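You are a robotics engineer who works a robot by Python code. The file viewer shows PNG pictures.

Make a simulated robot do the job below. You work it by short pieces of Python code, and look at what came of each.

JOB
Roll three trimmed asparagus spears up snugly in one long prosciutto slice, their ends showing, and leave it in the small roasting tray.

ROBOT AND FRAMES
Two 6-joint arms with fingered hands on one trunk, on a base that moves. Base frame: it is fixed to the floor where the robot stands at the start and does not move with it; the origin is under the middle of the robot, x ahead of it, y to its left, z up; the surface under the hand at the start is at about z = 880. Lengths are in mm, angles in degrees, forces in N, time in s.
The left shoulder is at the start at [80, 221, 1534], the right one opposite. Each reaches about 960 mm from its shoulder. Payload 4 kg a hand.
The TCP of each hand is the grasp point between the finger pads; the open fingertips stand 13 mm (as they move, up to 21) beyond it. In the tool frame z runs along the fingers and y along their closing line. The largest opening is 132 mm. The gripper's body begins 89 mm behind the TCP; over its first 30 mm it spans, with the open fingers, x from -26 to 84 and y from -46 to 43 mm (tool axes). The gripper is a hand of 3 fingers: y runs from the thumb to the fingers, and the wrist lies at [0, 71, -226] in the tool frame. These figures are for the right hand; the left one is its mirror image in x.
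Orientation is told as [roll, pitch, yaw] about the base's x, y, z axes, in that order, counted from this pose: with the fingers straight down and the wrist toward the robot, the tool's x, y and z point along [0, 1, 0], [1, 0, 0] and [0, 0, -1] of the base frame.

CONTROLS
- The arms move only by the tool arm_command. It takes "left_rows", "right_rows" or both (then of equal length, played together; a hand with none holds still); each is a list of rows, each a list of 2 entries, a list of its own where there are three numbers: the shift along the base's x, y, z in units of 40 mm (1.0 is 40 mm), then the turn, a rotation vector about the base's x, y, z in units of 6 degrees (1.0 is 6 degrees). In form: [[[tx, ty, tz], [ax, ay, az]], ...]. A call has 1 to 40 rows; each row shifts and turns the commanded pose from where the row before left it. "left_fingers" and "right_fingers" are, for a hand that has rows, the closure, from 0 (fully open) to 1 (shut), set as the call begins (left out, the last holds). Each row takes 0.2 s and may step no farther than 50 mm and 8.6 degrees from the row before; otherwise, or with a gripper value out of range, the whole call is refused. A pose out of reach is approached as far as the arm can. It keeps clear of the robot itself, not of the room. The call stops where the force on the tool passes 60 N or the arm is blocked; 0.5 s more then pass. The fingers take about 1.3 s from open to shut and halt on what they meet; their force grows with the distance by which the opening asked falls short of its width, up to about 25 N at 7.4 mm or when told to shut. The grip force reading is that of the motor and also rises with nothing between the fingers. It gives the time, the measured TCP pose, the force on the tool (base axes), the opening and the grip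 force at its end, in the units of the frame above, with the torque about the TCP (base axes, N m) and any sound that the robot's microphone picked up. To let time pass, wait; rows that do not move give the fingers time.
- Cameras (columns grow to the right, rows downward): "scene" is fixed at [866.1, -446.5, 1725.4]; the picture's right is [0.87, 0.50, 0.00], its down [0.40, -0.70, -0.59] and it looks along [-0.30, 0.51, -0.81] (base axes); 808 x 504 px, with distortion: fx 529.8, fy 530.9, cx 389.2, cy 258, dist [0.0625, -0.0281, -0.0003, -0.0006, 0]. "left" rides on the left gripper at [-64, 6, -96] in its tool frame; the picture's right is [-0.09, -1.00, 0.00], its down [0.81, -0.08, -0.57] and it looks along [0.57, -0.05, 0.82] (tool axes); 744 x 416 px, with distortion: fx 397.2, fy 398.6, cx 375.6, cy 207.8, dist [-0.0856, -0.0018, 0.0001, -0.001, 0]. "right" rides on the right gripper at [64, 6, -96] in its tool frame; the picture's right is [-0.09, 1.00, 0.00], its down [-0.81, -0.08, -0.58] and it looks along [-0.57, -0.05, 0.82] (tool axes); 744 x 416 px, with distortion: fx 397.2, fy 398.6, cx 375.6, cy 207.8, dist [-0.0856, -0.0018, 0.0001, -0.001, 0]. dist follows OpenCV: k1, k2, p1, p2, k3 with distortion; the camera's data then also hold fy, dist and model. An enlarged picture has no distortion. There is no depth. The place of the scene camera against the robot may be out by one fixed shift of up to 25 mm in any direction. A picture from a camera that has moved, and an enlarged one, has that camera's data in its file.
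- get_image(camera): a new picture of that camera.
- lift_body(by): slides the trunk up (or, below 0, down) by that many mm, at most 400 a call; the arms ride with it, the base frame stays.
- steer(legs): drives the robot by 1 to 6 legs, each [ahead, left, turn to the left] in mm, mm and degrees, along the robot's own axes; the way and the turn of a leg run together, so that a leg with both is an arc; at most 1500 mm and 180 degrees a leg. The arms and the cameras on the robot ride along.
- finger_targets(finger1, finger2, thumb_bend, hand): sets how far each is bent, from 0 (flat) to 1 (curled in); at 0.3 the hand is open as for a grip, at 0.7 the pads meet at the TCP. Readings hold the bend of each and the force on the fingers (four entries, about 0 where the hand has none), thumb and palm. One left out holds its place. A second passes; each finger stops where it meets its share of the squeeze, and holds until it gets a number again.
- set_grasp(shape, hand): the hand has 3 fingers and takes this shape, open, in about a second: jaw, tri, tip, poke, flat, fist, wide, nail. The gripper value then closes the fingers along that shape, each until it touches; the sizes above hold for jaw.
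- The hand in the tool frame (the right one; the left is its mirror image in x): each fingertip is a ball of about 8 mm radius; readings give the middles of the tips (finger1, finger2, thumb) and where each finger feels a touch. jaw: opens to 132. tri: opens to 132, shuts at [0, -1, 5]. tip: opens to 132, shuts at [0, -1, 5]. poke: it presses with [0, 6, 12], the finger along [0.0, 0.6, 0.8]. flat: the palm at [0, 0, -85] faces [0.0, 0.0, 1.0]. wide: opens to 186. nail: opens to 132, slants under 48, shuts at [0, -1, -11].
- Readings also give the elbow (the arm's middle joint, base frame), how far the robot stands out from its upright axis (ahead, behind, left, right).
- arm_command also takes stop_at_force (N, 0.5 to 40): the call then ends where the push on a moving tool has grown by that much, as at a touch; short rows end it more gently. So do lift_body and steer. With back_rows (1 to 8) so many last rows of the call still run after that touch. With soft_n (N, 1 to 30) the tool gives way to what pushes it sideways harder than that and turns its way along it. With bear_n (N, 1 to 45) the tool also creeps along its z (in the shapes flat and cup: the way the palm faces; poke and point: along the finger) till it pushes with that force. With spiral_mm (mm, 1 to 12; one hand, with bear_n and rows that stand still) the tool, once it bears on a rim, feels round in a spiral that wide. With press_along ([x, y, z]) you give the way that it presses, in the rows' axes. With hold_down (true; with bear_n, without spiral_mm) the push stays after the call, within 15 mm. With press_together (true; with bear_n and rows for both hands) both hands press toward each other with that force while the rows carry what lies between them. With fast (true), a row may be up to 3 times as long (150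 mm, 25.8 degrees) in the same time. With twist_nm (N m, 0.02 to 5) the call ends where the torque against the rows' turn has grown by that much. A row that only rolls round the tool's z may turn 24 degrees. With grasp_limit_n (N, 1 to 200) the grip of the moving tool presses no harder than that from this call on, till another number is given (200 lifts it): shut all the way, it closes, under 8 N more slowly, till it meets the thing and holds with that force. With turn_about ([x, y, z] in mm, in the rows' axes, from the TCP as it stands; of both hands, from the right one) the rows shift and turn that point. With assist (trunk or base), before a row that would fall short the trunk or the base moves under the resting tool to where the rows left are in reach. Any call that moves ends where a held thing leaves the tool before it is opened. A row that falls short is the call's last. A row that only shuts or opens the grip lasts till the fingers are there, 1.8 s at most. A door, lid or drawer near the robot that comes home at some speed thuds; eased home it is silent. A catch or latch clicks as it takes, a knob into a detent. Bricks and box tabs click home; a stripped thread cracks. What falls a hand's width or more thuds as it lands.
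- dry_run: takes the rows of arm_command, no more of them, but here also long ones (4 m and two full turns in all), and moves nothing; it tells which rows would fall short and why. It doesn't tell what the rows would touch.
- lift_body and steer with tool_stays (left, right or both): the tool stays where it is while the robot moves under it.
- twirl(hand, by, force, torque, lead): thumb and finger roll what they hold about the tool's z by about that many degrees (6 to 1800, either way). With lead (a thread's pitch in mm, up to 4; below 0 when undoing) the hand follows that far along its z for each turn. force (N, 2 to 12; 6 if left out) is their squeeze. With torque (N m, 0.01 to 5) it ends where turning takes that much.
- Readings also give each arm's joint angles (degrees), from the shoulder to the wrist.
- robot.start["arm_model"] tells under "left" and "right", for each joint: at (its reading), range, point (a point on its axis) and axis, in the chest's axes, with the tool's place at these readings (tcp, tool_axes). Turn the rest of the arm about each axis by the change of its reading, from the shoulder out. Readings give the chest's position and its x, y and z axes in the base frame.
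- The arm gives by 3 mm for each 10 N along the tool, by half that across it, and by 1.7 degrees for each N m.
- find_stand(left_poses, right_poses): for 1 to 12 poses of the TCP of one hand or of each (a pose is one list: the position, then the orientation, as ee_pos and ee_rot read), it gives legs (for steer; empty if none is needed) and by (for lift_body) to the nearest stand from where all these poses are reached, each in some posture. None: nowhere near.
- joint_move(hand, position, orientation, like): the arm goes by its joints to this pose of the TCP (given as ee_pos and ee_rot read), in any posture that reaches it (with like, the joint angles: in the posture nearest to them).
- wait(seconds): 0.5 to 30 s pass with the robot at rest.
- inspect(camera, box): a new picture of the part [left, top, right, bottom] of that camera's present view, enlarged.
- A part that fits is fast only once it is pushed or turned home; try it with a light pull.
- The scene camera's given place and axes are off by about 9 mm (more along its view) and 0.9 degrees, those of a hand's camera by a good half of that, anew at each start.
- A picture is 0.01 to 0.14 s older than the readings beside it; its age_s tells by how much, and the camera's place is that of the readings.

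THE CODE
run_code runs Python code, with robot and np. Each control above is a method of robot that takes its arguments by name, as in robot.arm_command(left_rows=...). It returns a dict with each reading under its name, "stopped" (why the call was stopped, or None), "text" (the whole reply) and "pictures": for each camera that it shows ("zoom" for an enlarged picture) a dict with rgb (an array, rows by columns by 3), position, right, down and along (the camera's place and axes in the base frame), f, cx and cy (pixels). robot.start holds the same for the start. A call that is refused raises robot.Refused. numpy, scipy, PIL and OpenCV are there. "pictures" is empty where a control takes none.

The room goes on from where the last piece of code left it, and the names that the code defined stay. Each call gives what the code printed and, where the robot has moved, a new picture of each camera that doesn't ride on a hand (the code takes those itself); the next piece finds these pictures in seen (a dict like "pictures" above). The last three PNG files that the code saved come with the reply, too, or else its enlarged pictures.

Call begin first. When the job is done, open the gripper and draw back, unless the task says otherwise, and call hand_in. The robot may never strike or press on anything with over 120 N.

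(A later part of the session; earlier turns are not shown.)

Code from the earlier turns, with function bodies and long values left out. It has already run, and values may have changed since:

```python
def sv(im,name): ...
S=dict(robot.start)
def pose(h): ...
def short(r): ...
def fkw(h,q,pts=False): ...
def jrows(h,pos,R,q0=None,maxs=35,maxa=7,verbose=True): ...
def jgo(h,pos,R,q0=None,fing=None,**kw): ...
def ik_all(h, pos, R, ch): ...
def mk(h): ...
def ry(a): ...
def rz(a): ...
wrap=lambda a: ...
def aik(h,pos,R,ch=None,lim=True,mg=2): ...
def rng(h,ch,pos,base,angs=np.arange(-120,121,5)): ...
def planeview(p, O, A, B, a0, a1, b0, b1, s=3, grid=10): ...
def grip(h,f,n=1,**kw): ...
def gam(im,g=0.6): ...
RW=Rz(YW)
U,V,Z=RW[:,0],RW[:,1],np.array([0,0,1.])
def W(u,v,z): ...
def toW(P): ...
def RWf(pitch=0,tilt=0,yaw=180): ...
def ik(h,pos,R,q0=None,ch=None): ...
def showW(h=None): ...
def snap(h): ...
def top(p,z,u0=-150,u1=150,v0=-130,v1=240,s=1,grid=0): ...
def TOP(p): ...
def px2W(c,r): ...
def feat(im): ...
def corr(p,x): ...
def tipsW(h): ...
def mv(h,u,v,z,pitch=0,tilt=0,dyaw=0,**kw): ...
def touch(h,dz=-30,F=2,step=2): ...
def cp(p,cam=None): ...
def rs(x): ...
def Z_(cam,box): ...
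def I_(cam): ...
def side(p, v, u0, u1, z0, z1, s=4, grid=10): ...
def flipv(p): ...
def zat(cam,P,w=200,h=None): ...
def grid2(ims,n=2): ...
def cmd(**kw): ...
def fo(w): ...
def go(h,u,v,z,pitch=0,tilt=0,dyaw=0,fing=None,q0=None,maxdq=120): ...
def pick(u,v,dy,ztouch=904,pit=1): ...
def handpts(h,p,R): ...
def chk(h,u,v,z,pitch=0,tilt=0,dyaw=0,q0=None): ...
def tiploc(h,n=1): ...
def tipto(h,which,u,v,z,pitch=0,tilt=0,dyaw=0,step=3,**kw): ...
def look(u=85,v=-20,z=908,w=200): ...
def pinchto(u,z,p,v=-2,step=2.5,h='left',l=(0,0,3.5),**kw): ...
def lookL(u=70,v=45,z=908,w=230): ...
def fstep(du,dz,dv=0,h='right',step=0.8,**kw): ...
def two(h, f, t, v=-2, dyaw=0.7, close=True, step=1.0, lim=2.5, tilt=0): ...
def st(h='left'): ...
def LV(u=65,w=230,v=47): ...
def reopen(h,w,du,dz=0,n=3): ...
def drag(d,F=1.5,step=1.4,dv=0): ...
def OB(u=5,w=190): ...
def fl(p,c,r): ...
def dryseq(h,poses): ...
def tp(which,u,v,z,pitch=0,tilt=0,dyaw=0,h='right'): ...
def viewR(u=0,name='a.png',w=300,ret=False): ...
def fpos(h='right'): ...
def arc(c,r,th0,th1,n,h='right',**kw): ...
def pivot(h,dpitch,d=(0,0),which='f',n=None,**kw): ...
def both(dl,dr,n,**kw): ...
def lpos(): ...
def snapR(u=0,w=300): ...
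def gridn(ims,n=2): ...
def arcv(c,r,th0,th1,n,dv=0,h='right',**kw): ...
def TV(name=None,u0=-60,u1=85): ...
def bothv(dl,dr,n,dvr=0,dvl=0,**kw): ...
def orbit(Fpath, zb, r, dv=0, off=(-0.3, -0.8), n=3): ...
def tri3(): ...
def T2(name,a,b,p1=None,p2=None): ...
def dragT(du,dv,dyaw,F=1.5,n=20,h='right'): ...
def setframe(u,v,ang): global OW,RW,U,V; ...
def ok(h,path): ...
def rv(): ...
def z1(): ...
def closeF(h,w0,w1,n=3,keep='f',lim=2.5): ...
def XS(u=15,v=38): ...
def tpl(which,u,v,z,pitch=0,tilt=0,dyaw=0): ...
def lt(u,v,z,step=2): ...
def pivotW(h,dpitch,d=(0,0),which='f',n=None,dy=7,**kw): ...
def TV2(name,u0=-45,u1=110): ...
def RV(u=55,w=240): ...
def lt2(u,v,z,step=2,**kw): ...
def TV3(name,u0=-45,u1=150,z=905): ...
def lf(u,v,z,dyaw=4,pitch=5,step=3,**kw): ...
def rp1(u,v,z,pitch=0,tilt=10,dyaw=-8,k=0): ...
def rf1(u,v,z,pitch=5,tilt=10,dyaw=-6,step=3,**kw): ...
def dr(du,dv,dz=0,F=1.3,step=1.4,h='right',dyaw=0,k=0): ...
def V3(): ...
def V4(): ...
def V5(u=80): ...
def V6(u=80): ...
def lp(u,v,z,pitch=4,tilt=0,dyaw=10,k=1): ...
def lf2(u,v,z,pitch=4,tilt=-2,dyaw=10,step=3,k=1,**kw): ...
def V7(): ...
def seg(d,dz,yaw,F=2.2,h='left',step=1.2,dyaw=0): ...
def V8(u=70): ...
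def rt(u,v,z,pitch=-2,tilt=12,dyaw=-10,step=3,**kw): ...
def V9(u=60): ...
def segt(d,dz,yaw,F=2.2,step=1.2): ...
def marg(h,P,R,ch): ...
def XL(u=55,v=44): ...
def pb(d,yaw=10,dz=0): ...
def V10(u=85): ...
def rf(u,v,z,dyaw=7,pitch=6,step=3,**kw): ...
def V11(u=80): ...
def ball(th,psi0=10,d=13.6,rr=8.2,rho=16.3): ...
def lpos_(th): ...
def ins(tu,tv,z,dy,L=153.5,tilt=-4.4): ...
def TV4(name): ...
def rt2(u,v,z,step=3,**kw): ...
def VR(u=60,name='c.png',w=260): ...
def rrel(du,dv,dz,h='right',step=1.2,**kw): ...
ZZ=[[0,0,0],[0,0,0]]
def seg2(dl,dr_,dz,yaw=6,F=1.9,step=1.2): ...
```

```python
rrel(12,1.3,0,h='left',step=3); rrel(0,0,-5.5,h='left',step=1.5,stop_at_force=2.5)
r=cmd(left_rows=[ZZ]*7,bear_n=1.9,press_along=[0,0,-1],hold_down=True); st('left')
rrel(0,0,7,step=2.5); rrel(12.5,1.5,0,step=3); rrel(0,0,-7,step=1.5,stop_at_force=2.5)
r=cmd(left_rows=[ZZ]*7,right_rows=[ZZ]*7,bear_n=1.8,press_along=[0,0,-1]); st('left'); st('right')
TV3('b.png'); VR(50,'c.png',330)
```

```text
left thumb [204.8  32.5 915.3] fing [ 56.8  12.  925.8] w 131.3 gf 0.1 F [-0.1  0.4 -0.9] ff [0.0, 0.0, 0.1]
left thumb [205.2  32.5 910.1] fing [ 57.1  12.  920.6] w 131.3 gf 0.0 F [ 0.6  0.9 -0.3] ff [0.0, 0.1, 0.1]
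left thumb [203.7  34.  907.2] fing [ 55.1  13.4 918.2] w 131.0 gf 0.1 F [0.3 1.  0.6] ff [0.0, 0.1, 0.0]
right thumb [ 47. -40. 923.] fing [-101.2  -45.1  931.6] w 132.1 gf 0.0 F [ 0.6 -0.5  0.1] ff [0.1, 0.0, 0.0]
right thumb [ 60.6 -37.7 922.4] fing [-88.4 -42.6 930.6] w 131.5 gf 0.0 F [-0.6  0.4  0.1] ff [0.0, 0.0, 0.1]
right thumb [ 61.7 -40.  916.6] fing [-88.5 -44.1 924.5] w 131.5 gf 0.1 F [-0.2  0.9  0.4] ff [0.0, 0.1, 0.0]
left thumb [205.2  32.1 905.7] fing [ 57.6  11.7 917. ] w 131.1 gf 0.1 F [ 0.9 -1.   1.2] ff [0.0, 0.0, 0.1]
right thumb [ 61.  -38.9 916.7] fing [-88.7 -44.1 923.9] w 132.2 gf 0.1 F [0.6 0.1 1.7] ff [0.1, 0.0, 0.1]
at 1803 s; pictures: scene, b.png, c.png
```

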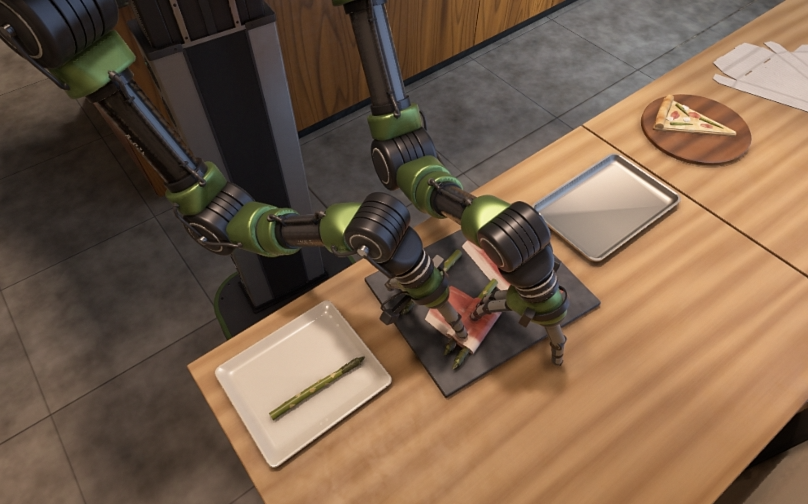

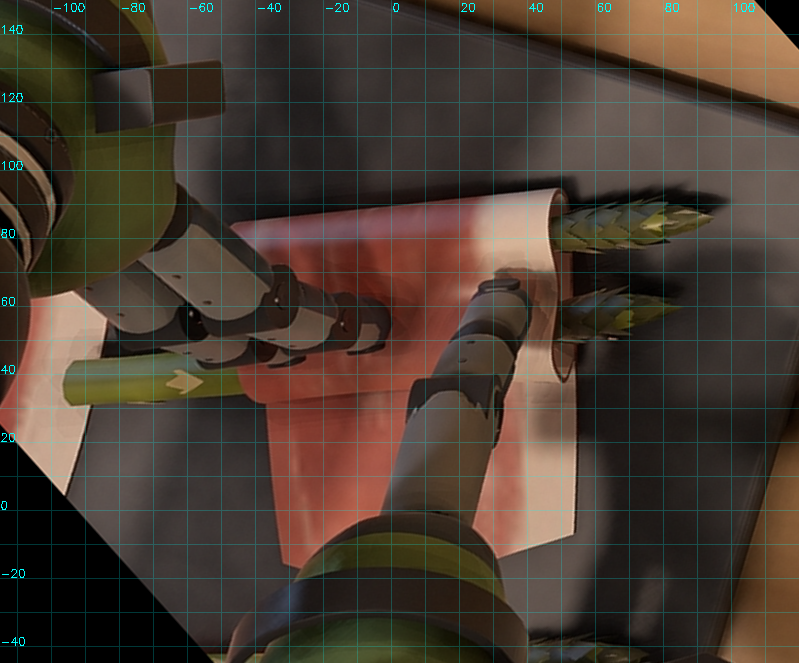

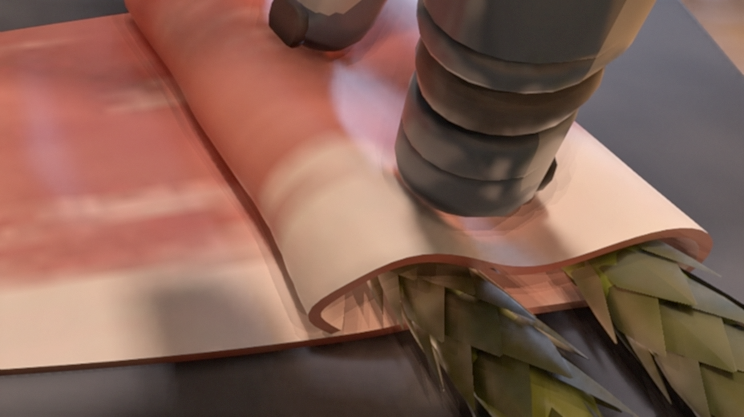

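```python
seg2(8,9,1.5); seg2(8,9,0.7); VR(42,'a.png',330)
seg2(7,8,-0.6); VR(40,'c.png',330); TV3('b.png')
```

```text
L [ 48.9  12.1 917.4] [ 1.1 -0.8  1.7] R [ 53.2 -40.4 916.7] [-0.2  0.4  2.7]
L [ 40.9   9.5 918.9] [0.2 0.1 2.2] R [ 45.1 -41.1 918.5] [ 1.4 -0.1  1.3]
L [ 33.9   8.5 918.8] [-0.9  0.6  2.5] R [ 37.3 -41.3 918. ] [ 0.6 -0.5  2.7]
at 1810 s; pictures: scene, a.png, c.png, b.png
```

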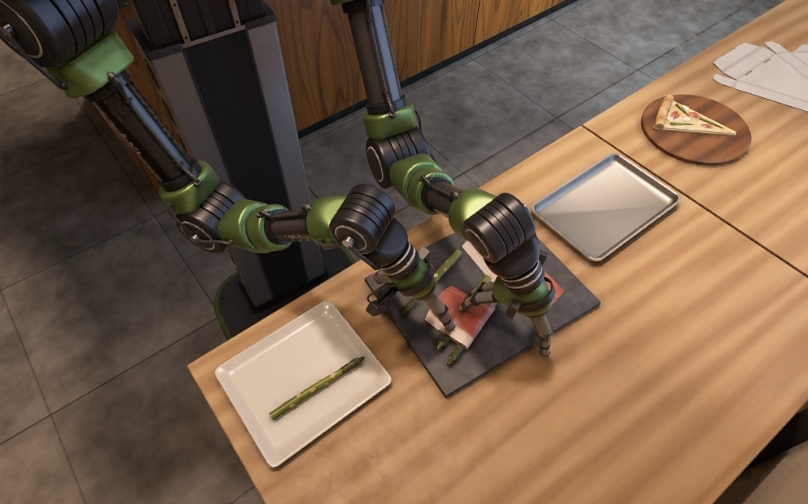

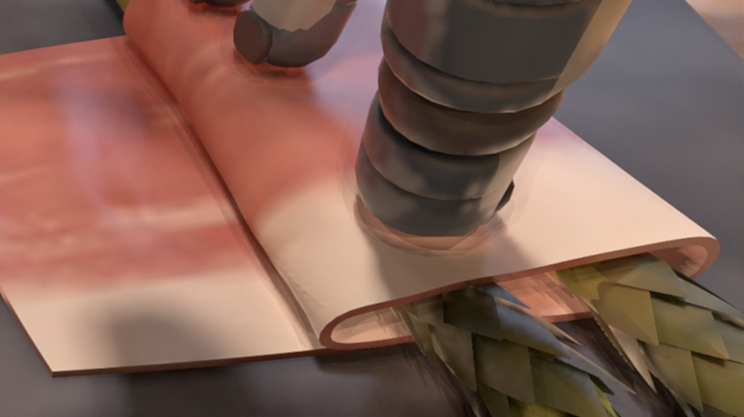

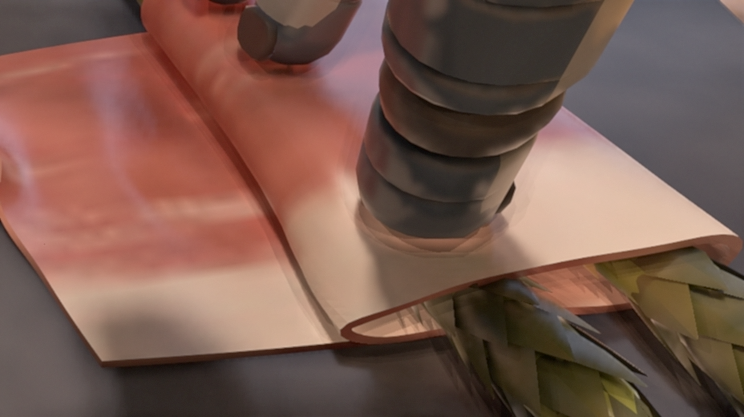

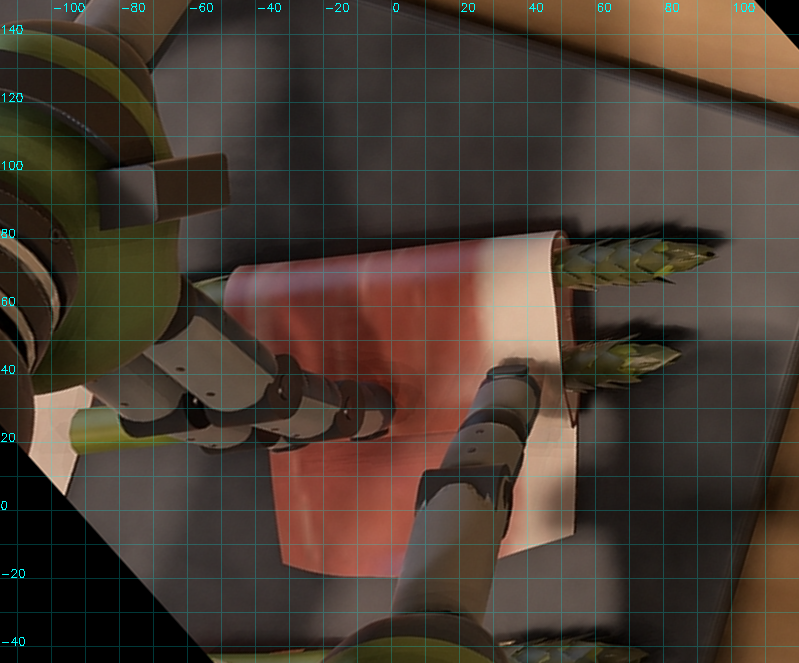

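```python
def fmid(h='left'):
    t=tipsW(h); return (t[0]+t[1])/2
def thumb(h='right'): return tipsW(h)[2]
def relq(h,du,dv,dz,step=1.2,**kw):
    d=du*U+dv*V+dz*Z; n=max(1,int(np.ceil(np.linalg.norm(d)/step)))
    return cmd(**{h+'_rows':[[list(d/n/40),[0,0,0]]]*n},**kw)
def reset2(ul,vl,ur,vr,zl=917.5,zr=917):
    cmd(right_rows=[ZZ]*3,bear_n=2.0,press_along=[0,0,-1],hold_down=True)
    relq('left',0,0,8,2.5); p=fmid(); relq('left',ul-p[0],vl-p[1],0,3); p=fmid(); relq('left',ul-p[0],vl-p[1],zl-p[2],1.5,stop_at_force=2.5)
    cmd(left_rows=[ZZ]*7,bear_n=1.9,press_along=[0,0,-1],hold_down=True)
    relq('right',0,0,8,2.5); p=thumb(); relq('right',ur-p[0],vr-p[1],0,3); p=thumb(); relq('right',ur-p[0],vr-p[1],zr-p[2],1.5,stop_at_force=2.5)
    cmd(left_rows=[ZZ]*7,right_rows=[ZZ]*7,bear_n=1.8,press_along=[0,0,-1]); st('left'); st('right')
reset2(42,12,48.5,-39)
TV3('a.png')
seg2(8,9,1.5); seg2(7,9,0.7); seg2(6,8,-0.6); VR(30,'c.png',330); TV3('b.png')
```

```text
NOTE: ["stopped in row 8 (left hand): the force on the tool changed by as much as was asked; the commanded pose now lies on the row's line, as far along as the tool got"]
left thumb [188.4  32.1 906.7] fing [ 40.7  11.3 918. ] w 130.6 gf 0.1 F [ 0.9 -0.4  1.6] ff [0.0, 0.0, 0.1]
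right thumb [ 49.7 -38.9 917.5] fing [-100.8  -43.5  924.5] w 132.2 gf 0.1 F [ 0.8 -0.2  1.1] ff [0.0, 0.1, 0.1]
L [ 33.2  10.8 918.7] [1.7 0.3 2.4] R [ 41.8 -39.7 918.3] [1.  0.8 2. ]
L [ 25.6  10.4 919.8] [ 0.6 -0.5  1.2] R [ 30.3 -41.9 918.6] [ 0.5 -0.5  3.3]
L [ 18.8   8.5 918.6] [ 0.8 -1.   1.8] R [ 24.4 -42.5 918.1] [-0.5  0.1  0.9]
at 1831 s; pictures: scene, a.png, c.png, b.png
```

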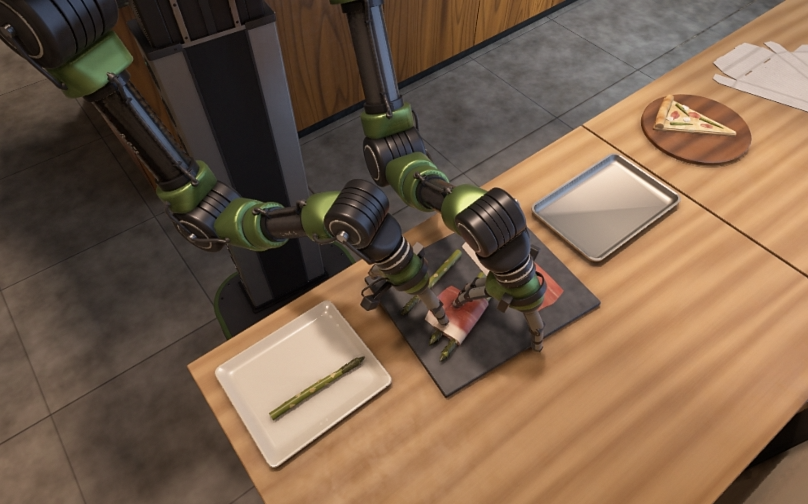

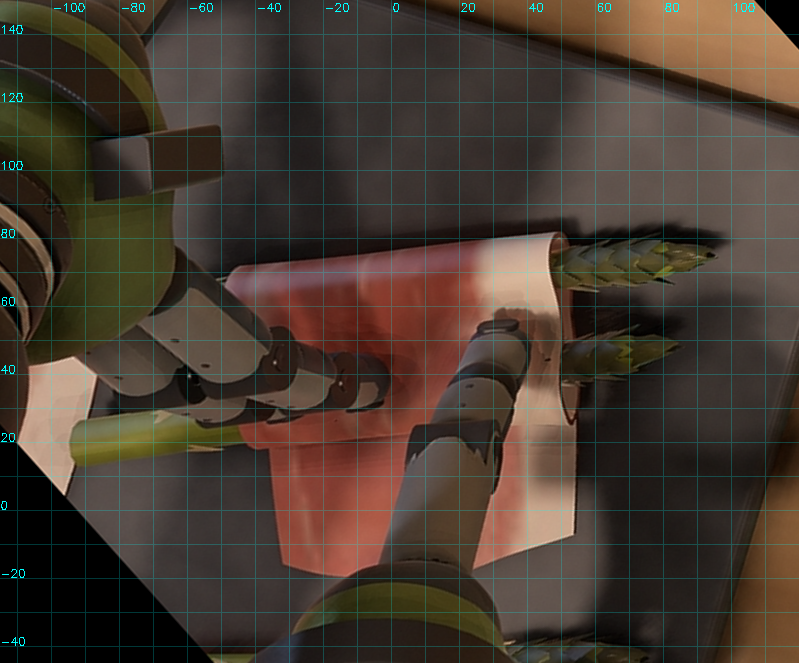

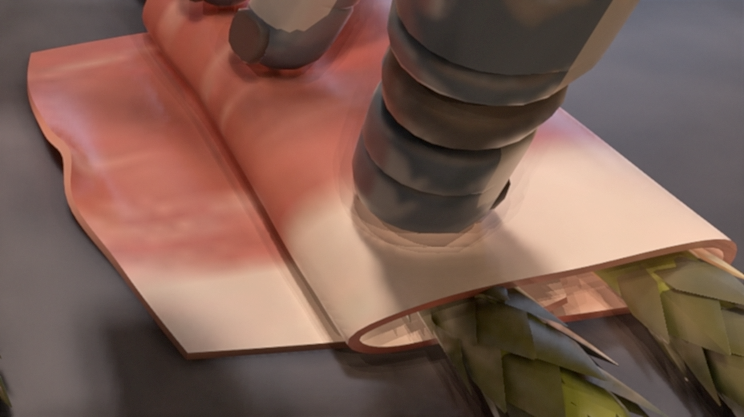

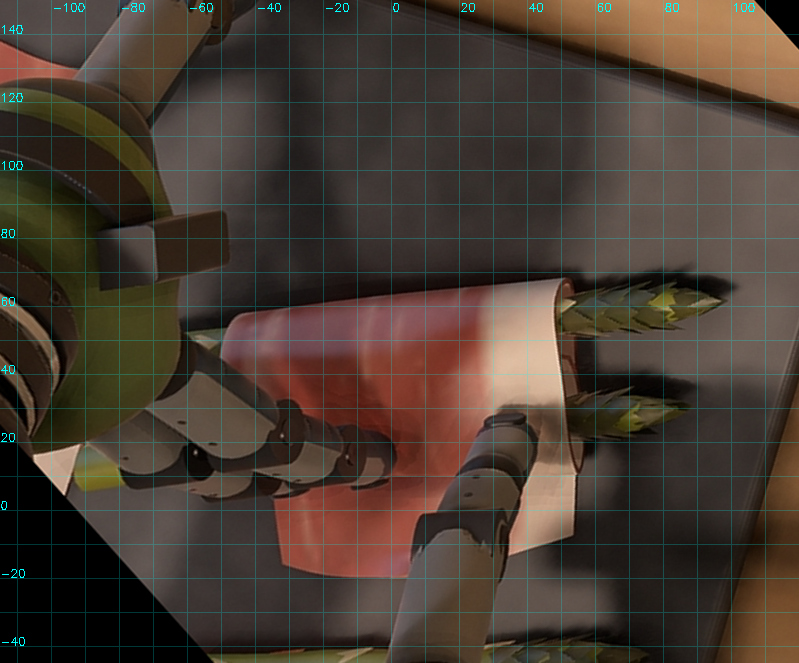

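```python
relq('left',0,0,10,2.5); relq('left',0,0,22,7)
mv('left',35,110,965,0,-25,10,step=20); mv('left',20,160,930,0,-42,10,step=15)
relq('right',0,0,10,2); relq('right',0,0,22,7)
mv('right',10,-120,965,0,28,-4,step=20); mv('right',30,-140,938,-6,38,-8,step=15)
sv(XS(35,42),'a.png'); TV3('b.png'); VR(40,'c.png',240)
```

```text
at 1843 s; pictures: scene, a.png, b.png, c.png
```

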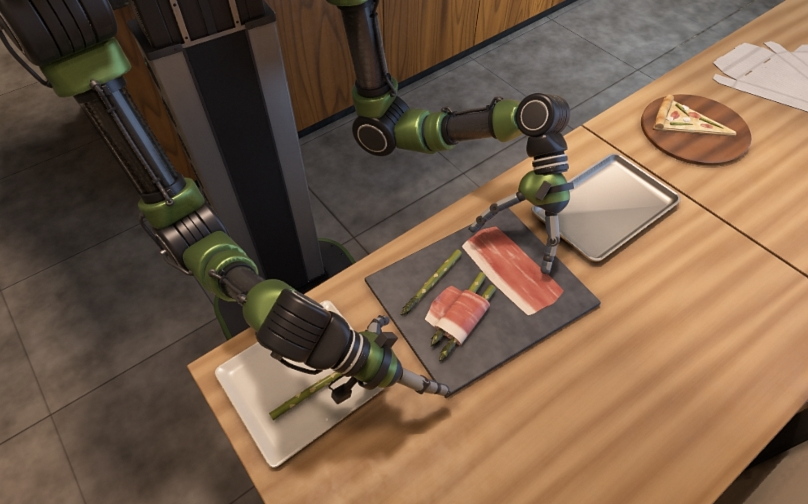

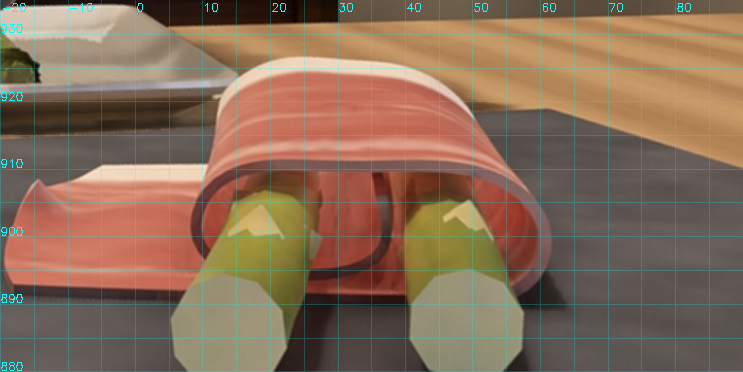

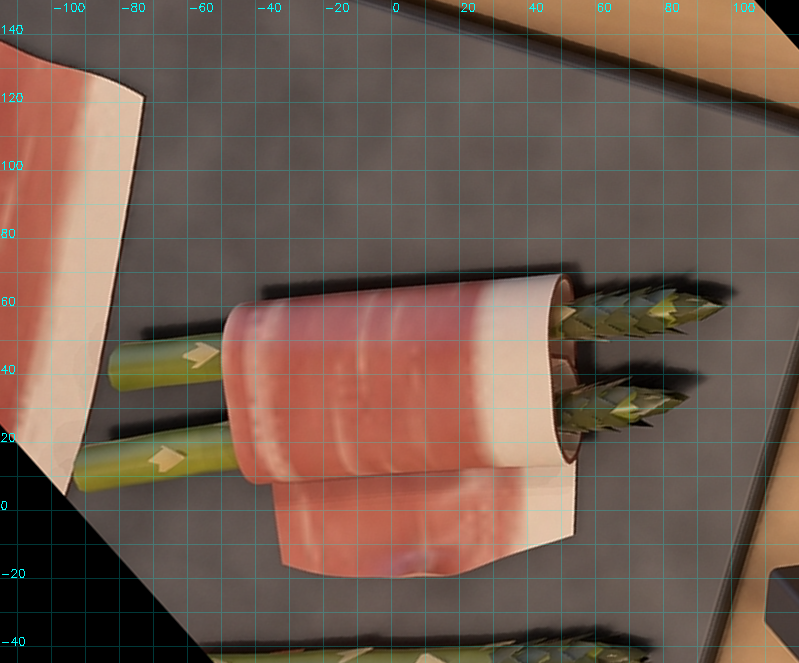

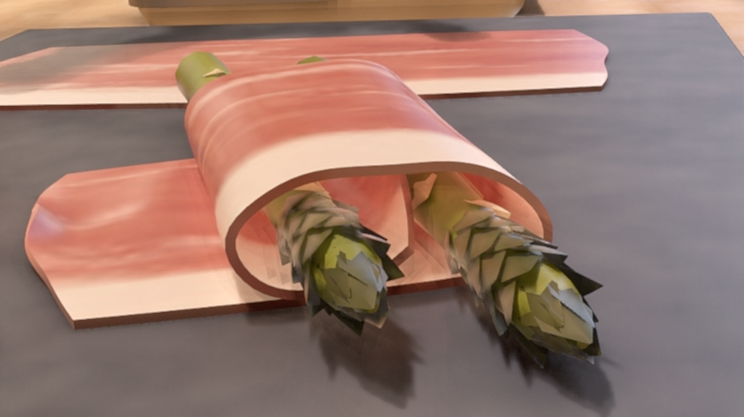

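```python
mv('left',55,125,968,0,-25,10,step=20)
lf(49,0,950,dyaw=6,step=20); lf(49,0,925,dyaw=6,step=5,stop_at_force=3); p=fmid(); relq('left',49-p[0],0-p[1],918-p[2],1.5,stop_at_force=2.5)
r=cmd(left_rows=[ZZ]*7,bear_n=2.0,press_along=[0,0,-1]); st('left'); VR(45,'a.png',240)
seg(-9,0.3,6); VR(48,'b.png',240)
seg(-9,-0.7,6); VR(50,'c.png',240)
```

```text
left thumb [196.8  18.5 904.9] fing [ 48.3   2.1 917.8] w 131.3 gf 0.0 F [ 0.6 -0.9  2.4] ff [0.0, 0.1, 0.1]
[[57.1, 13.4, 917.0], [59.8, -10.8, 916.5]] F [ 0.3 -0.1  2.7]
[[65.3, 15.0, 915.4], [67.0, -7.8, 916.4]] F [0.4 0.5 1.4]
at 1855 s; pictures: scene, a.png, b.png, c.png
```

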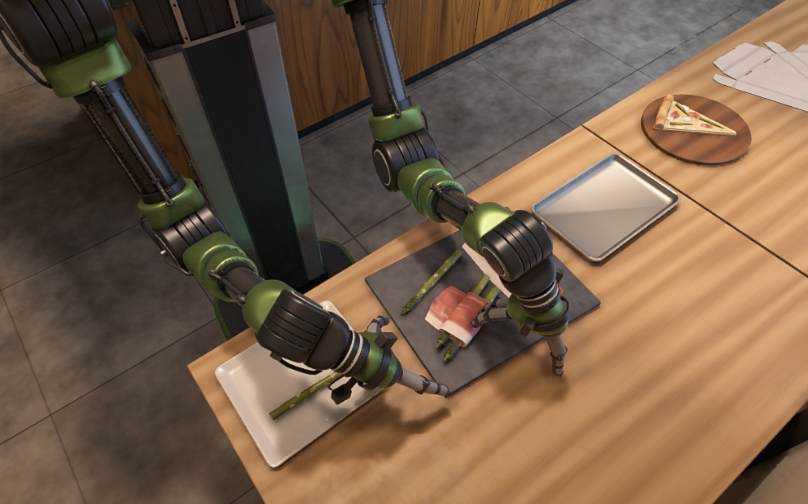

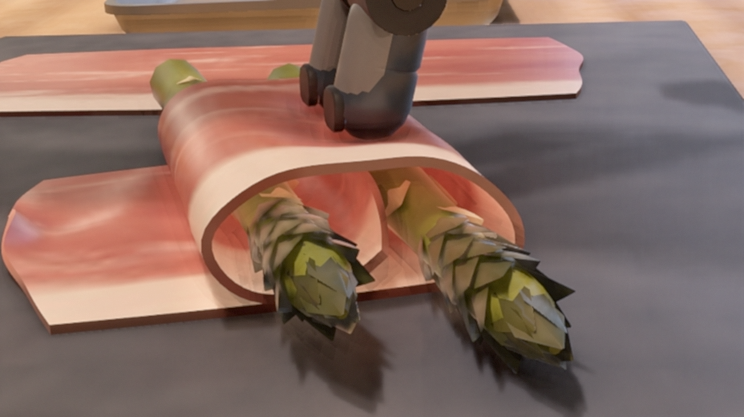

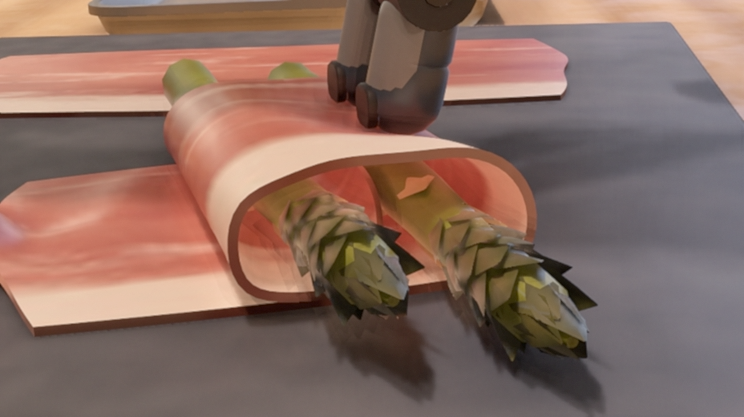

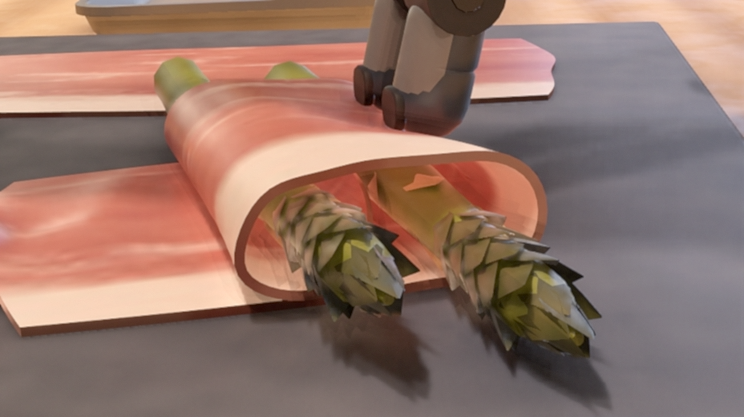

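```python
relq('left',0,0,10,2.5); relq('left',0,0,24,7)
mv('left',45,110,965,0,-25,10,step=20); mv('left',25,160,930,0,-42,10,step=15)
sv(XL(40,42),'a.png'); TV3('b.png'); VR(45,'c.png',240)
```

```text
at 1861 s; pictures: scene, a.png, b.png, c.png
```

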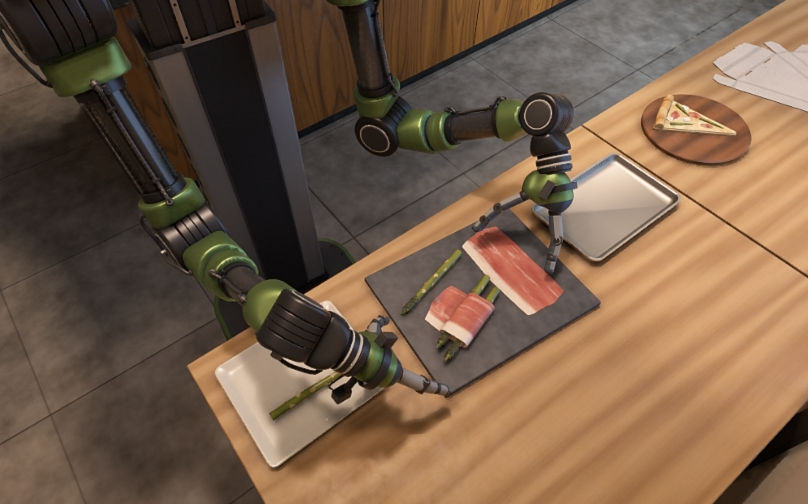

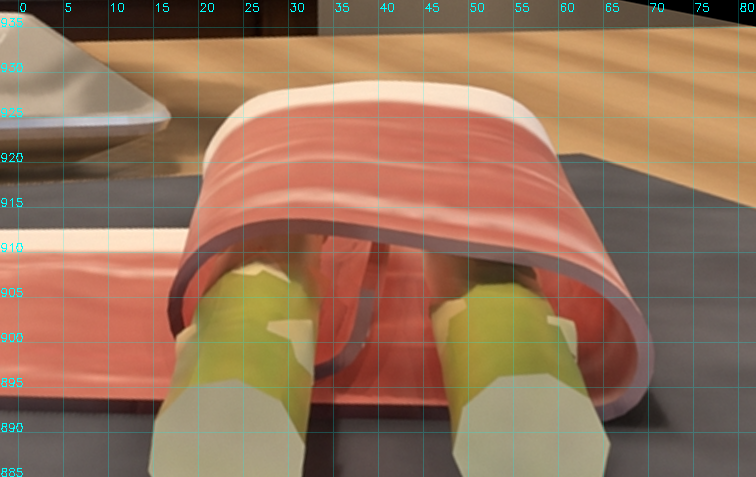

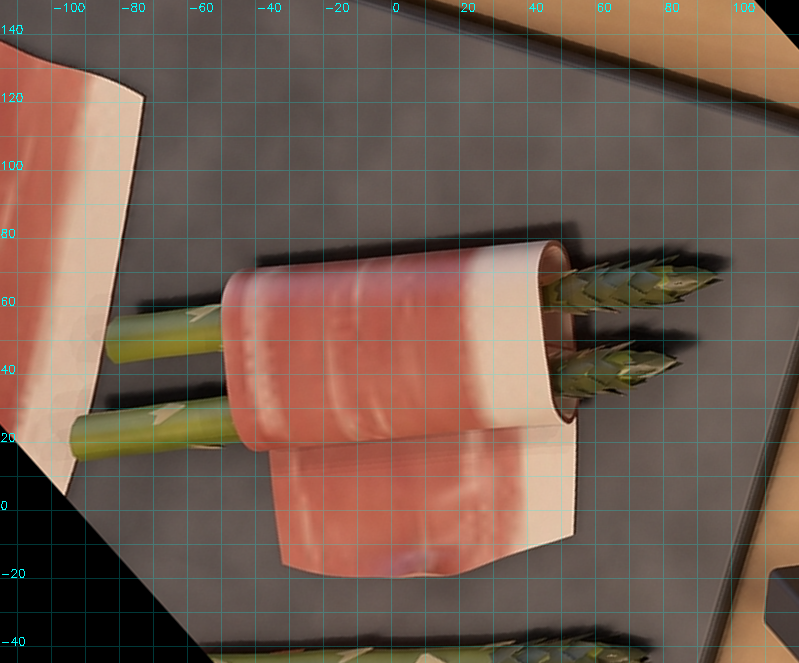

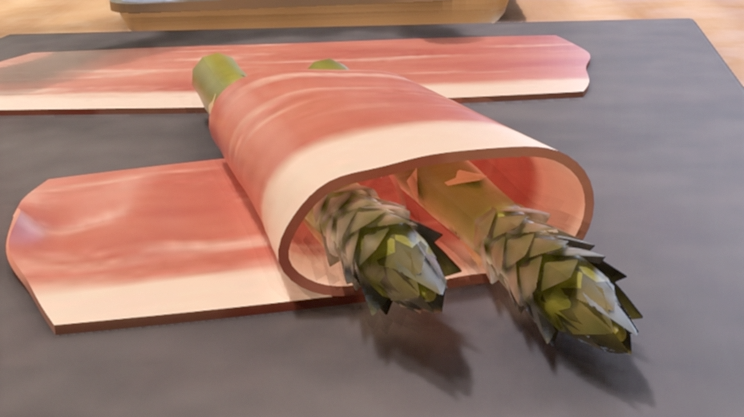

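```python
mv('left',40,110,975,0,-20,8,step=20); mv('right',40,-110,975,0,20,4,step=20)
TT={}
for w in (34,42,50,60):
    cmd(left_rows=[ZZ]*7,right_rows=[ZZ]*7,left_fingers=fo(w),right_fingers=fo(w),grasp_limit_n=3)
    for h in('left','right'):
        TT[h,w]=np.array(S[h+'_fingertips']); print(h,w,S[h+'_width'],S[h+'_fingertips'])
print(ok('left',[(W(46,27,960),RWf(0,-7,187)),(W(46,27,912),RWf(0,-7,187))]))
print(ok('right',[(W(51,-32,960),RWf(0,7,187)),(W(51,-32,912),RWf(0,7,187))]))
```

```text
left 34 33.8 [[-11.4, 24.9, 5.2], [12.3, 26.6, 6.1], [-0.5, -26.2, 3.4]]
right 34 34.1 [[11.8, 25.2, 5.1], [-12.1, 25.2, 4.9], [-0.1, -26.4, 4.2]]
left 42 41.5 [[-12.2, 28.7, 6.1], [12.0, 28.6, 6.4], [-0.3, -30.1, 3.9]]
right 42 42.4 [[12.5, 29.6, 4.5], [-11.9, 29.0, 5.0], [0.0, -31.3, 4.0]]
left 50 49.6 [[-12.3, 33.6, 6.0], [11.9, 32.8, 5.7], [0.6, -33.8, 3.5]]
right 50 49.8 [[11.7, 33.1, 5.3], [-12.1, 32.9, 5.8], [-0.2, -34.6, 4.4]]
left 60 59.5 [[-11.6, 37.4, 6.2], [11.8, 38.2, 6.4], [-0.4, -38.8, 3.9]]
right 60 59.6 [[12.8, 38.0, 4.5], [-11.9, 37.9, 4.7], [0.3, -39.0, 4.5]]
(4, 'every row is in reach')
(4, 'every row is in reach')
at 1873 s; pictures: scene
```

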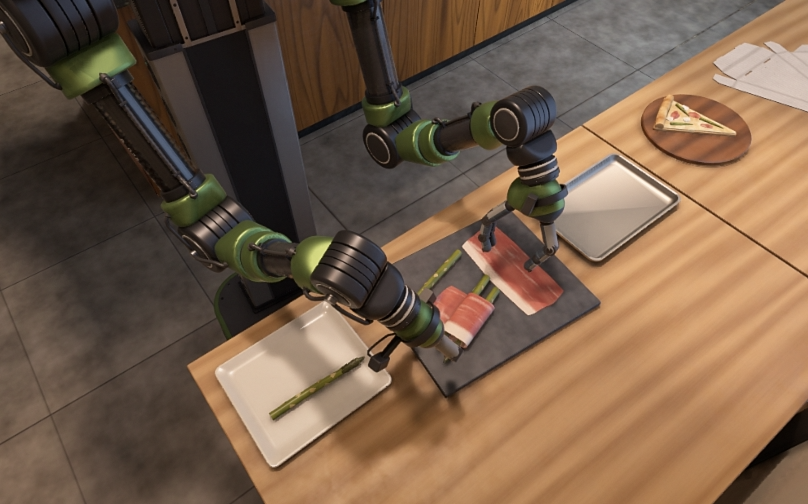

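```python
from scipy.spatial.transform import Rotation as Rot
def rows2(tl,tr,step=15,astep=5):
    out={};info={}
    n=1
    for h,t in(('left',tl),('right',tr)):
        p,R=pose(h); d=np.array(t[0])-p; rv=Rot.from_matrix(t[1]@R.T).as_rotvec(degrees=True)
        info[h]=(d,rv); n=max(n,int(np.ceil(np.linalg.norm(d)/step)),int(np.ceil(np.linalg.norm(rv)/astep)))
    for h,(d,rv) in info.items(): out[h+'_rows']=[[list(d/n/40),list(rv/n/6)]]*n
    return out
def PP(u,v,z,pitch,tilt,dyaw): return (W(u,v,z),RWf(pitch,tilt,180+dyaw))
a=rows2(PP(46,27,945,0,-7,7),PP(51,-32,945,0,7,7))
print(robot.dry_run(**a)['text'][:600])
a2=rows2(PP(46,27,945,0,-10,7),PP(51,-32,945,0,10,7))
print(robot.dry_run(**a2)['text'][:600])
```

```text
every row is in reach
left fingertips at the last pose, as now bent (base frame): [[718.0, 48.0, 938.0], [716.0, 25.0, 941.0], [794.0, 30.0, 940.0]]
right fingertips at the last pose, as now bent (base frame): [[709.0, -34.0, 938.0], [711.0, -10.0, 941.0], [786.0, -29.0, 942.0]]
every row is in reach
left fingertips at the last pose, as now bent (base frame): [[718.0, 48.0, 938.0], [716.0, 25.0, 942.0], [794.0, 30.0, 940.0]]
right fingertips at the last pose, as now bent (base frame): [[709.0, -33.0, 937.0], [711.0, -10.0, 941.0], [786.0, -29.0, 942.0]]
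at 1873 s; pictures: scene
```

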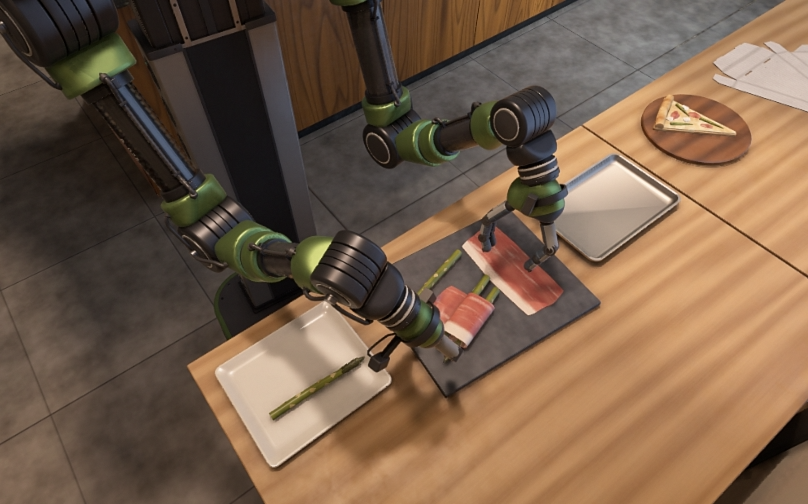

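```python
def mv2(tl,tr,step=15,astep=5,**kw): return cmd(**rows2(tl,tr,step,astep),**kw)
def st2():
    for h in('left','right'):
        t=tipsW(h).round(1); print(h,'f',t[0].tolist(),t[1].tolist(),'t',t[2].tolist(),'w',S[h+'_width'],'F',(np.array(S[h+'_ft_force'])@RW).round(1),'ff',[S[h+'_finger forces'][i] for i in(0,1,4)])
mv2(PP(45.5,45,950,0,-7,7),PP(51,-42,950,0,7,7)); 
mv2(PP(45.5,28,935,0,-7,7),PP(51,-27,935,0,7,7),step=5,stop_at_force=3); st2()
TV3('b.png'); VR(50,'c.png',400); pl=zat('left',W(45,35,905),400); sv(gam(flipv(pl),0.8),'a.png')
```

```text
left f [6.9, 34.8, 929.4] [8.9, 11.6, 932.0] t [83.9, 33.2, 931.9] w 59.7 F [ 0.7  0.  -0.5] ff [0.1, 0.0, 0.1]
right f [14.9, -43.3, 928.4] [12.1, -18.9, 931.1] t [89.9, -21.9, 931.1] w 59.7 F [-0.5 -0.4 -0.5] ff [0.1, 0.0, 0.0]
at 1876 s; pictures: scene, b.png, c.png, a.png
```

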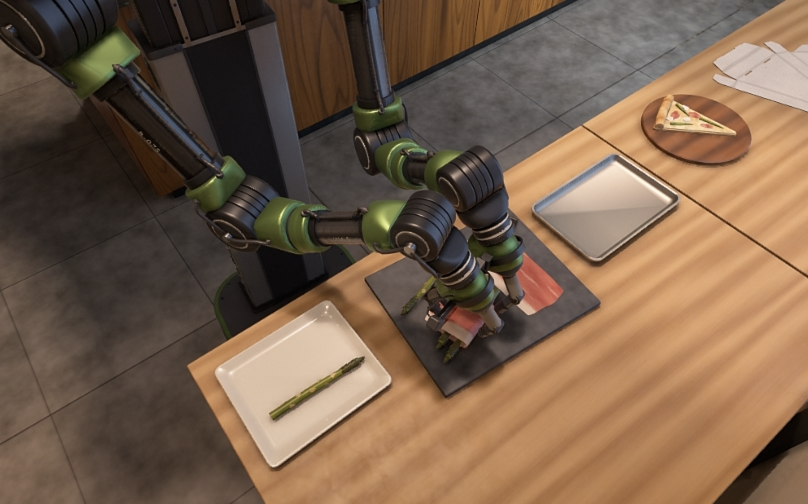

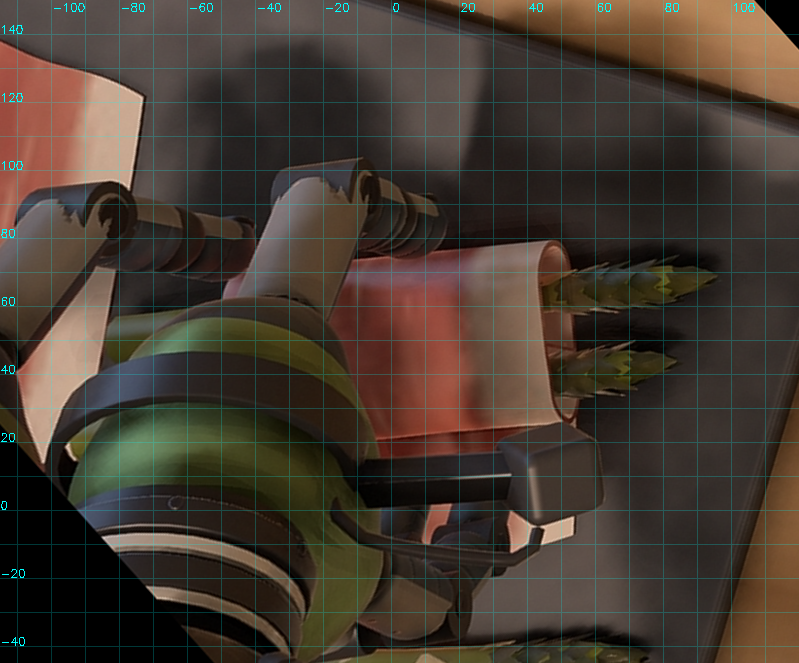

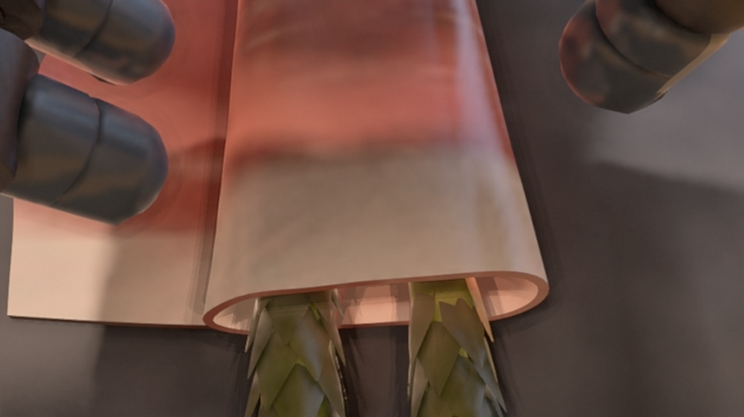

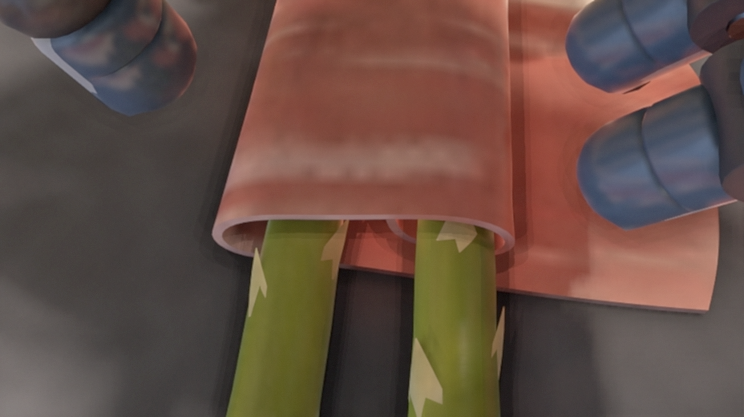

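```python
def rel2(dl,dr_,step=1.5,yl=0,yr=0,**kw):
    f=lambda d:U*d[0]+V*d[1]+Z*d[2]
    a,b=f(dl),f(dr_); n=max(kw.pop('n',1),int(np.ceil(max(np.linalg.norm(a),np.linalg.norm(b))/step)))
    return cmd(left_rows=[[list(a/n/40),list(Z*yl/n/6)]]*n,right_rows=[[list(b/n/40),list(Z*yr/n/6)]]*n,**kw)
rel2((0,0,-18),(0,0,-17),step=3,stop_at_force=2.5); st2()
zl=tipsW('left')[:2,2].min(); zr=tipsW('right')[:2,2].min()
rel2((0,0,905-zl),(0,0,905-zr),step=1.2,stop_at_force=2.5); st2()
def V2(u=48):
    pl=zat('left',W(u,40,905),420); sv(gam(flipv(pl),0.8),'a.png'); pr=zat('right',W(u+5,-42,905),420); sv(gam(flipv(pr),0.8),'c.png')
V2()
```

```text
left f [6.7, 35.0, 912.2] [8.8, 11.8, 914.8] t [83.7, 33.4, 914.7] w 59.7 F [ 0.1 -0.7  0.7] ff [0.0, 0.0, 0.1]
right f [15.6, -44.4, 913.2] [12.7, -20.0, 915.9] t [90.5, -22.9, 915.9] w 59.7 F [0.2 0.4 0.4] ff [0.0, 0.0, 0.0]
left f [7.3, 35.9, 904.3] [9.3, 12.7, 906.9] t [84.3, 34.3, 906.8] w 59.7 F [-0.6 -0.2 -0.7] ff [0.0, 0.1, 0.0]
right f [17.0, -43.7, 904.8] [14.1, -19.3, 907.5] t [91.9, -22.2, 907.5] w 59.7 F [-0.6  0.4  0.5] ff [0.0, 0.0, 0.0]
at 1879 s; pictures: scene, a.png, c.png
```

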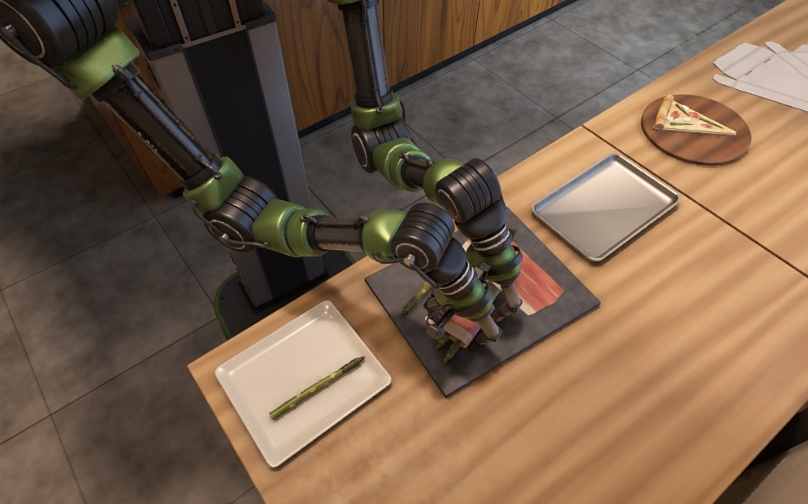

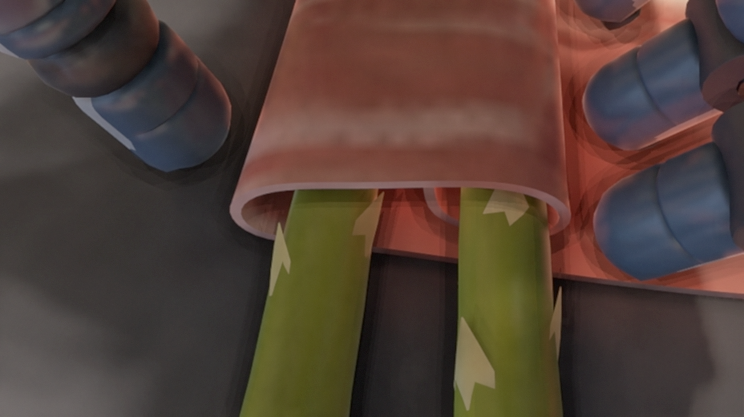

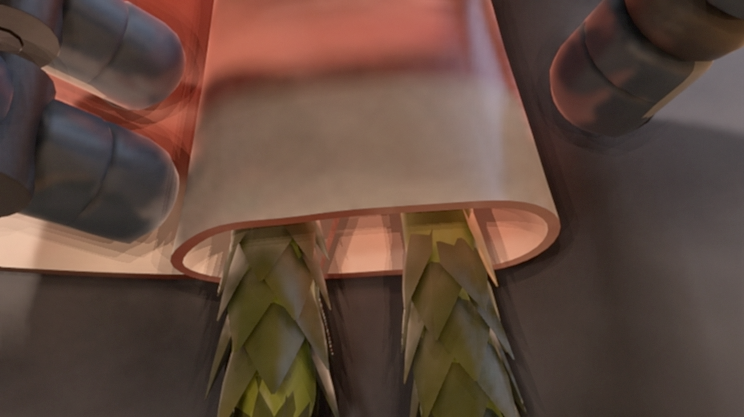

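```python
def sq(wl,wr,dl,dr_,yaw=9,yl=0,yr=0,dz=0,n=4,lim=3):
    a=np.radians(yaw); c,s=np.cos(a),np.sin(a)
    return rel2((dl*c,dl*s,dz),(dr_*c,dr_*s,dz),yl=yl,yr=yr,n=n,left_fingers=fo(wl),right_fingers=fo(wr),grasp_limit_n=lim)
sq(55.5,55,1.3,1.9); sq(51,50,1.3,1.9,yl=1,yr=1); st2(); V2()
```

```text
left f [11.9, 34.0, 905.1] [15.7, 11.1, 907.6] t [81.9, 31.6, 906.4] w 52.5 F [0.2 0.2 0. ] ff [0.0, 0.0, 0.0]
right f [27.0, -42.3, 904.4] [23.1, -19.1, 907.9] t [85.3, -21.9, 908.6] w 42.9 F [-1.   0.2  0.6] ff [0.1, 0.1, 0.0]
at 1882 s; pictures: scene, a.png, c.png
```

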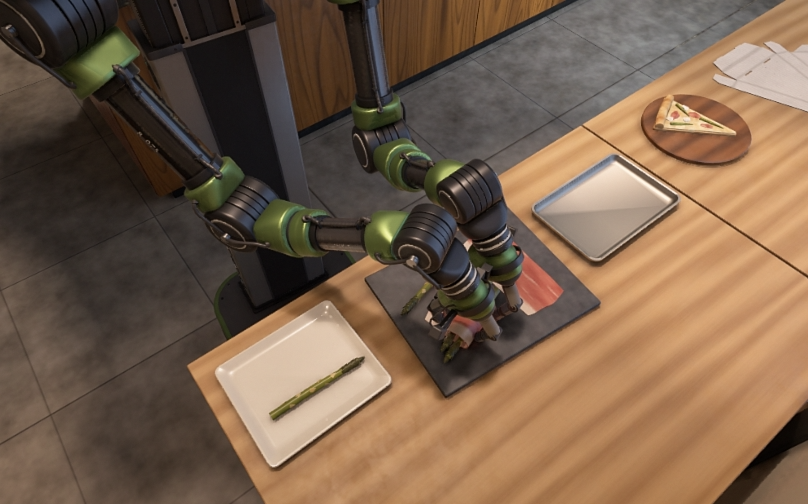

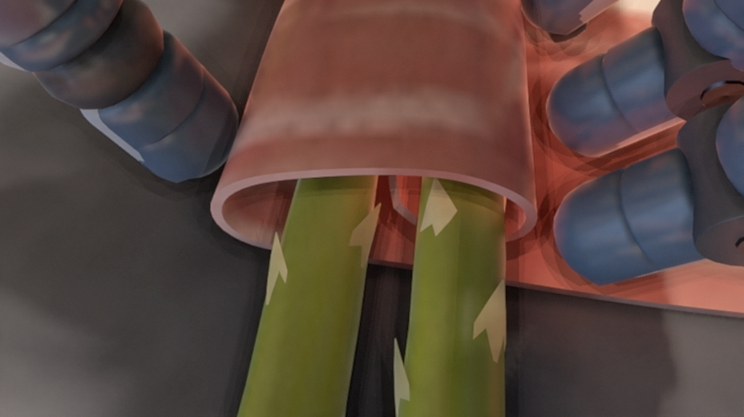

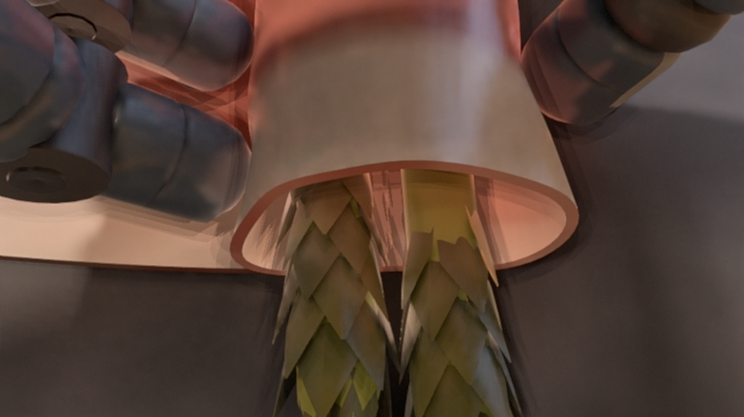

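```python
def sq1(h,w,d,yaw=9,dy=0,dz=0,n=4,lim=3):
    a=np.radians(yaw); v=(U*np.cos(a)+V*np.sin(a))*d+Z*dz
    kw={h+'_rows':[[list(v/n/40),list(Z*dy/n/6)]]*n}
    if w is not None: kw[h+'_fingers']=fo(w); kw['grasp_limit_n']=lim
    return cmd(**kw)
sq1('left',47,3,dy=1); st2(); V2()
```

```text
left f [18.1, 38.2, 905.4] [22.0, 14.9, 908.3] t [83.0, 37.4, 907.2] w 47.1 F [ 0.8 -0.1  0.2] ff [0.0, 0.1, 0.0]
right f [28.6, -42.0, 904.5] [24.4, -18.5, 907.8] t [82.6, -22.6, 909.2] w 40.0 F [ 0.1 -0.4  0. ] ff [0.0, 0.1, 0.0]
at 1884 s; pictures: scene, a.png, c.png
```

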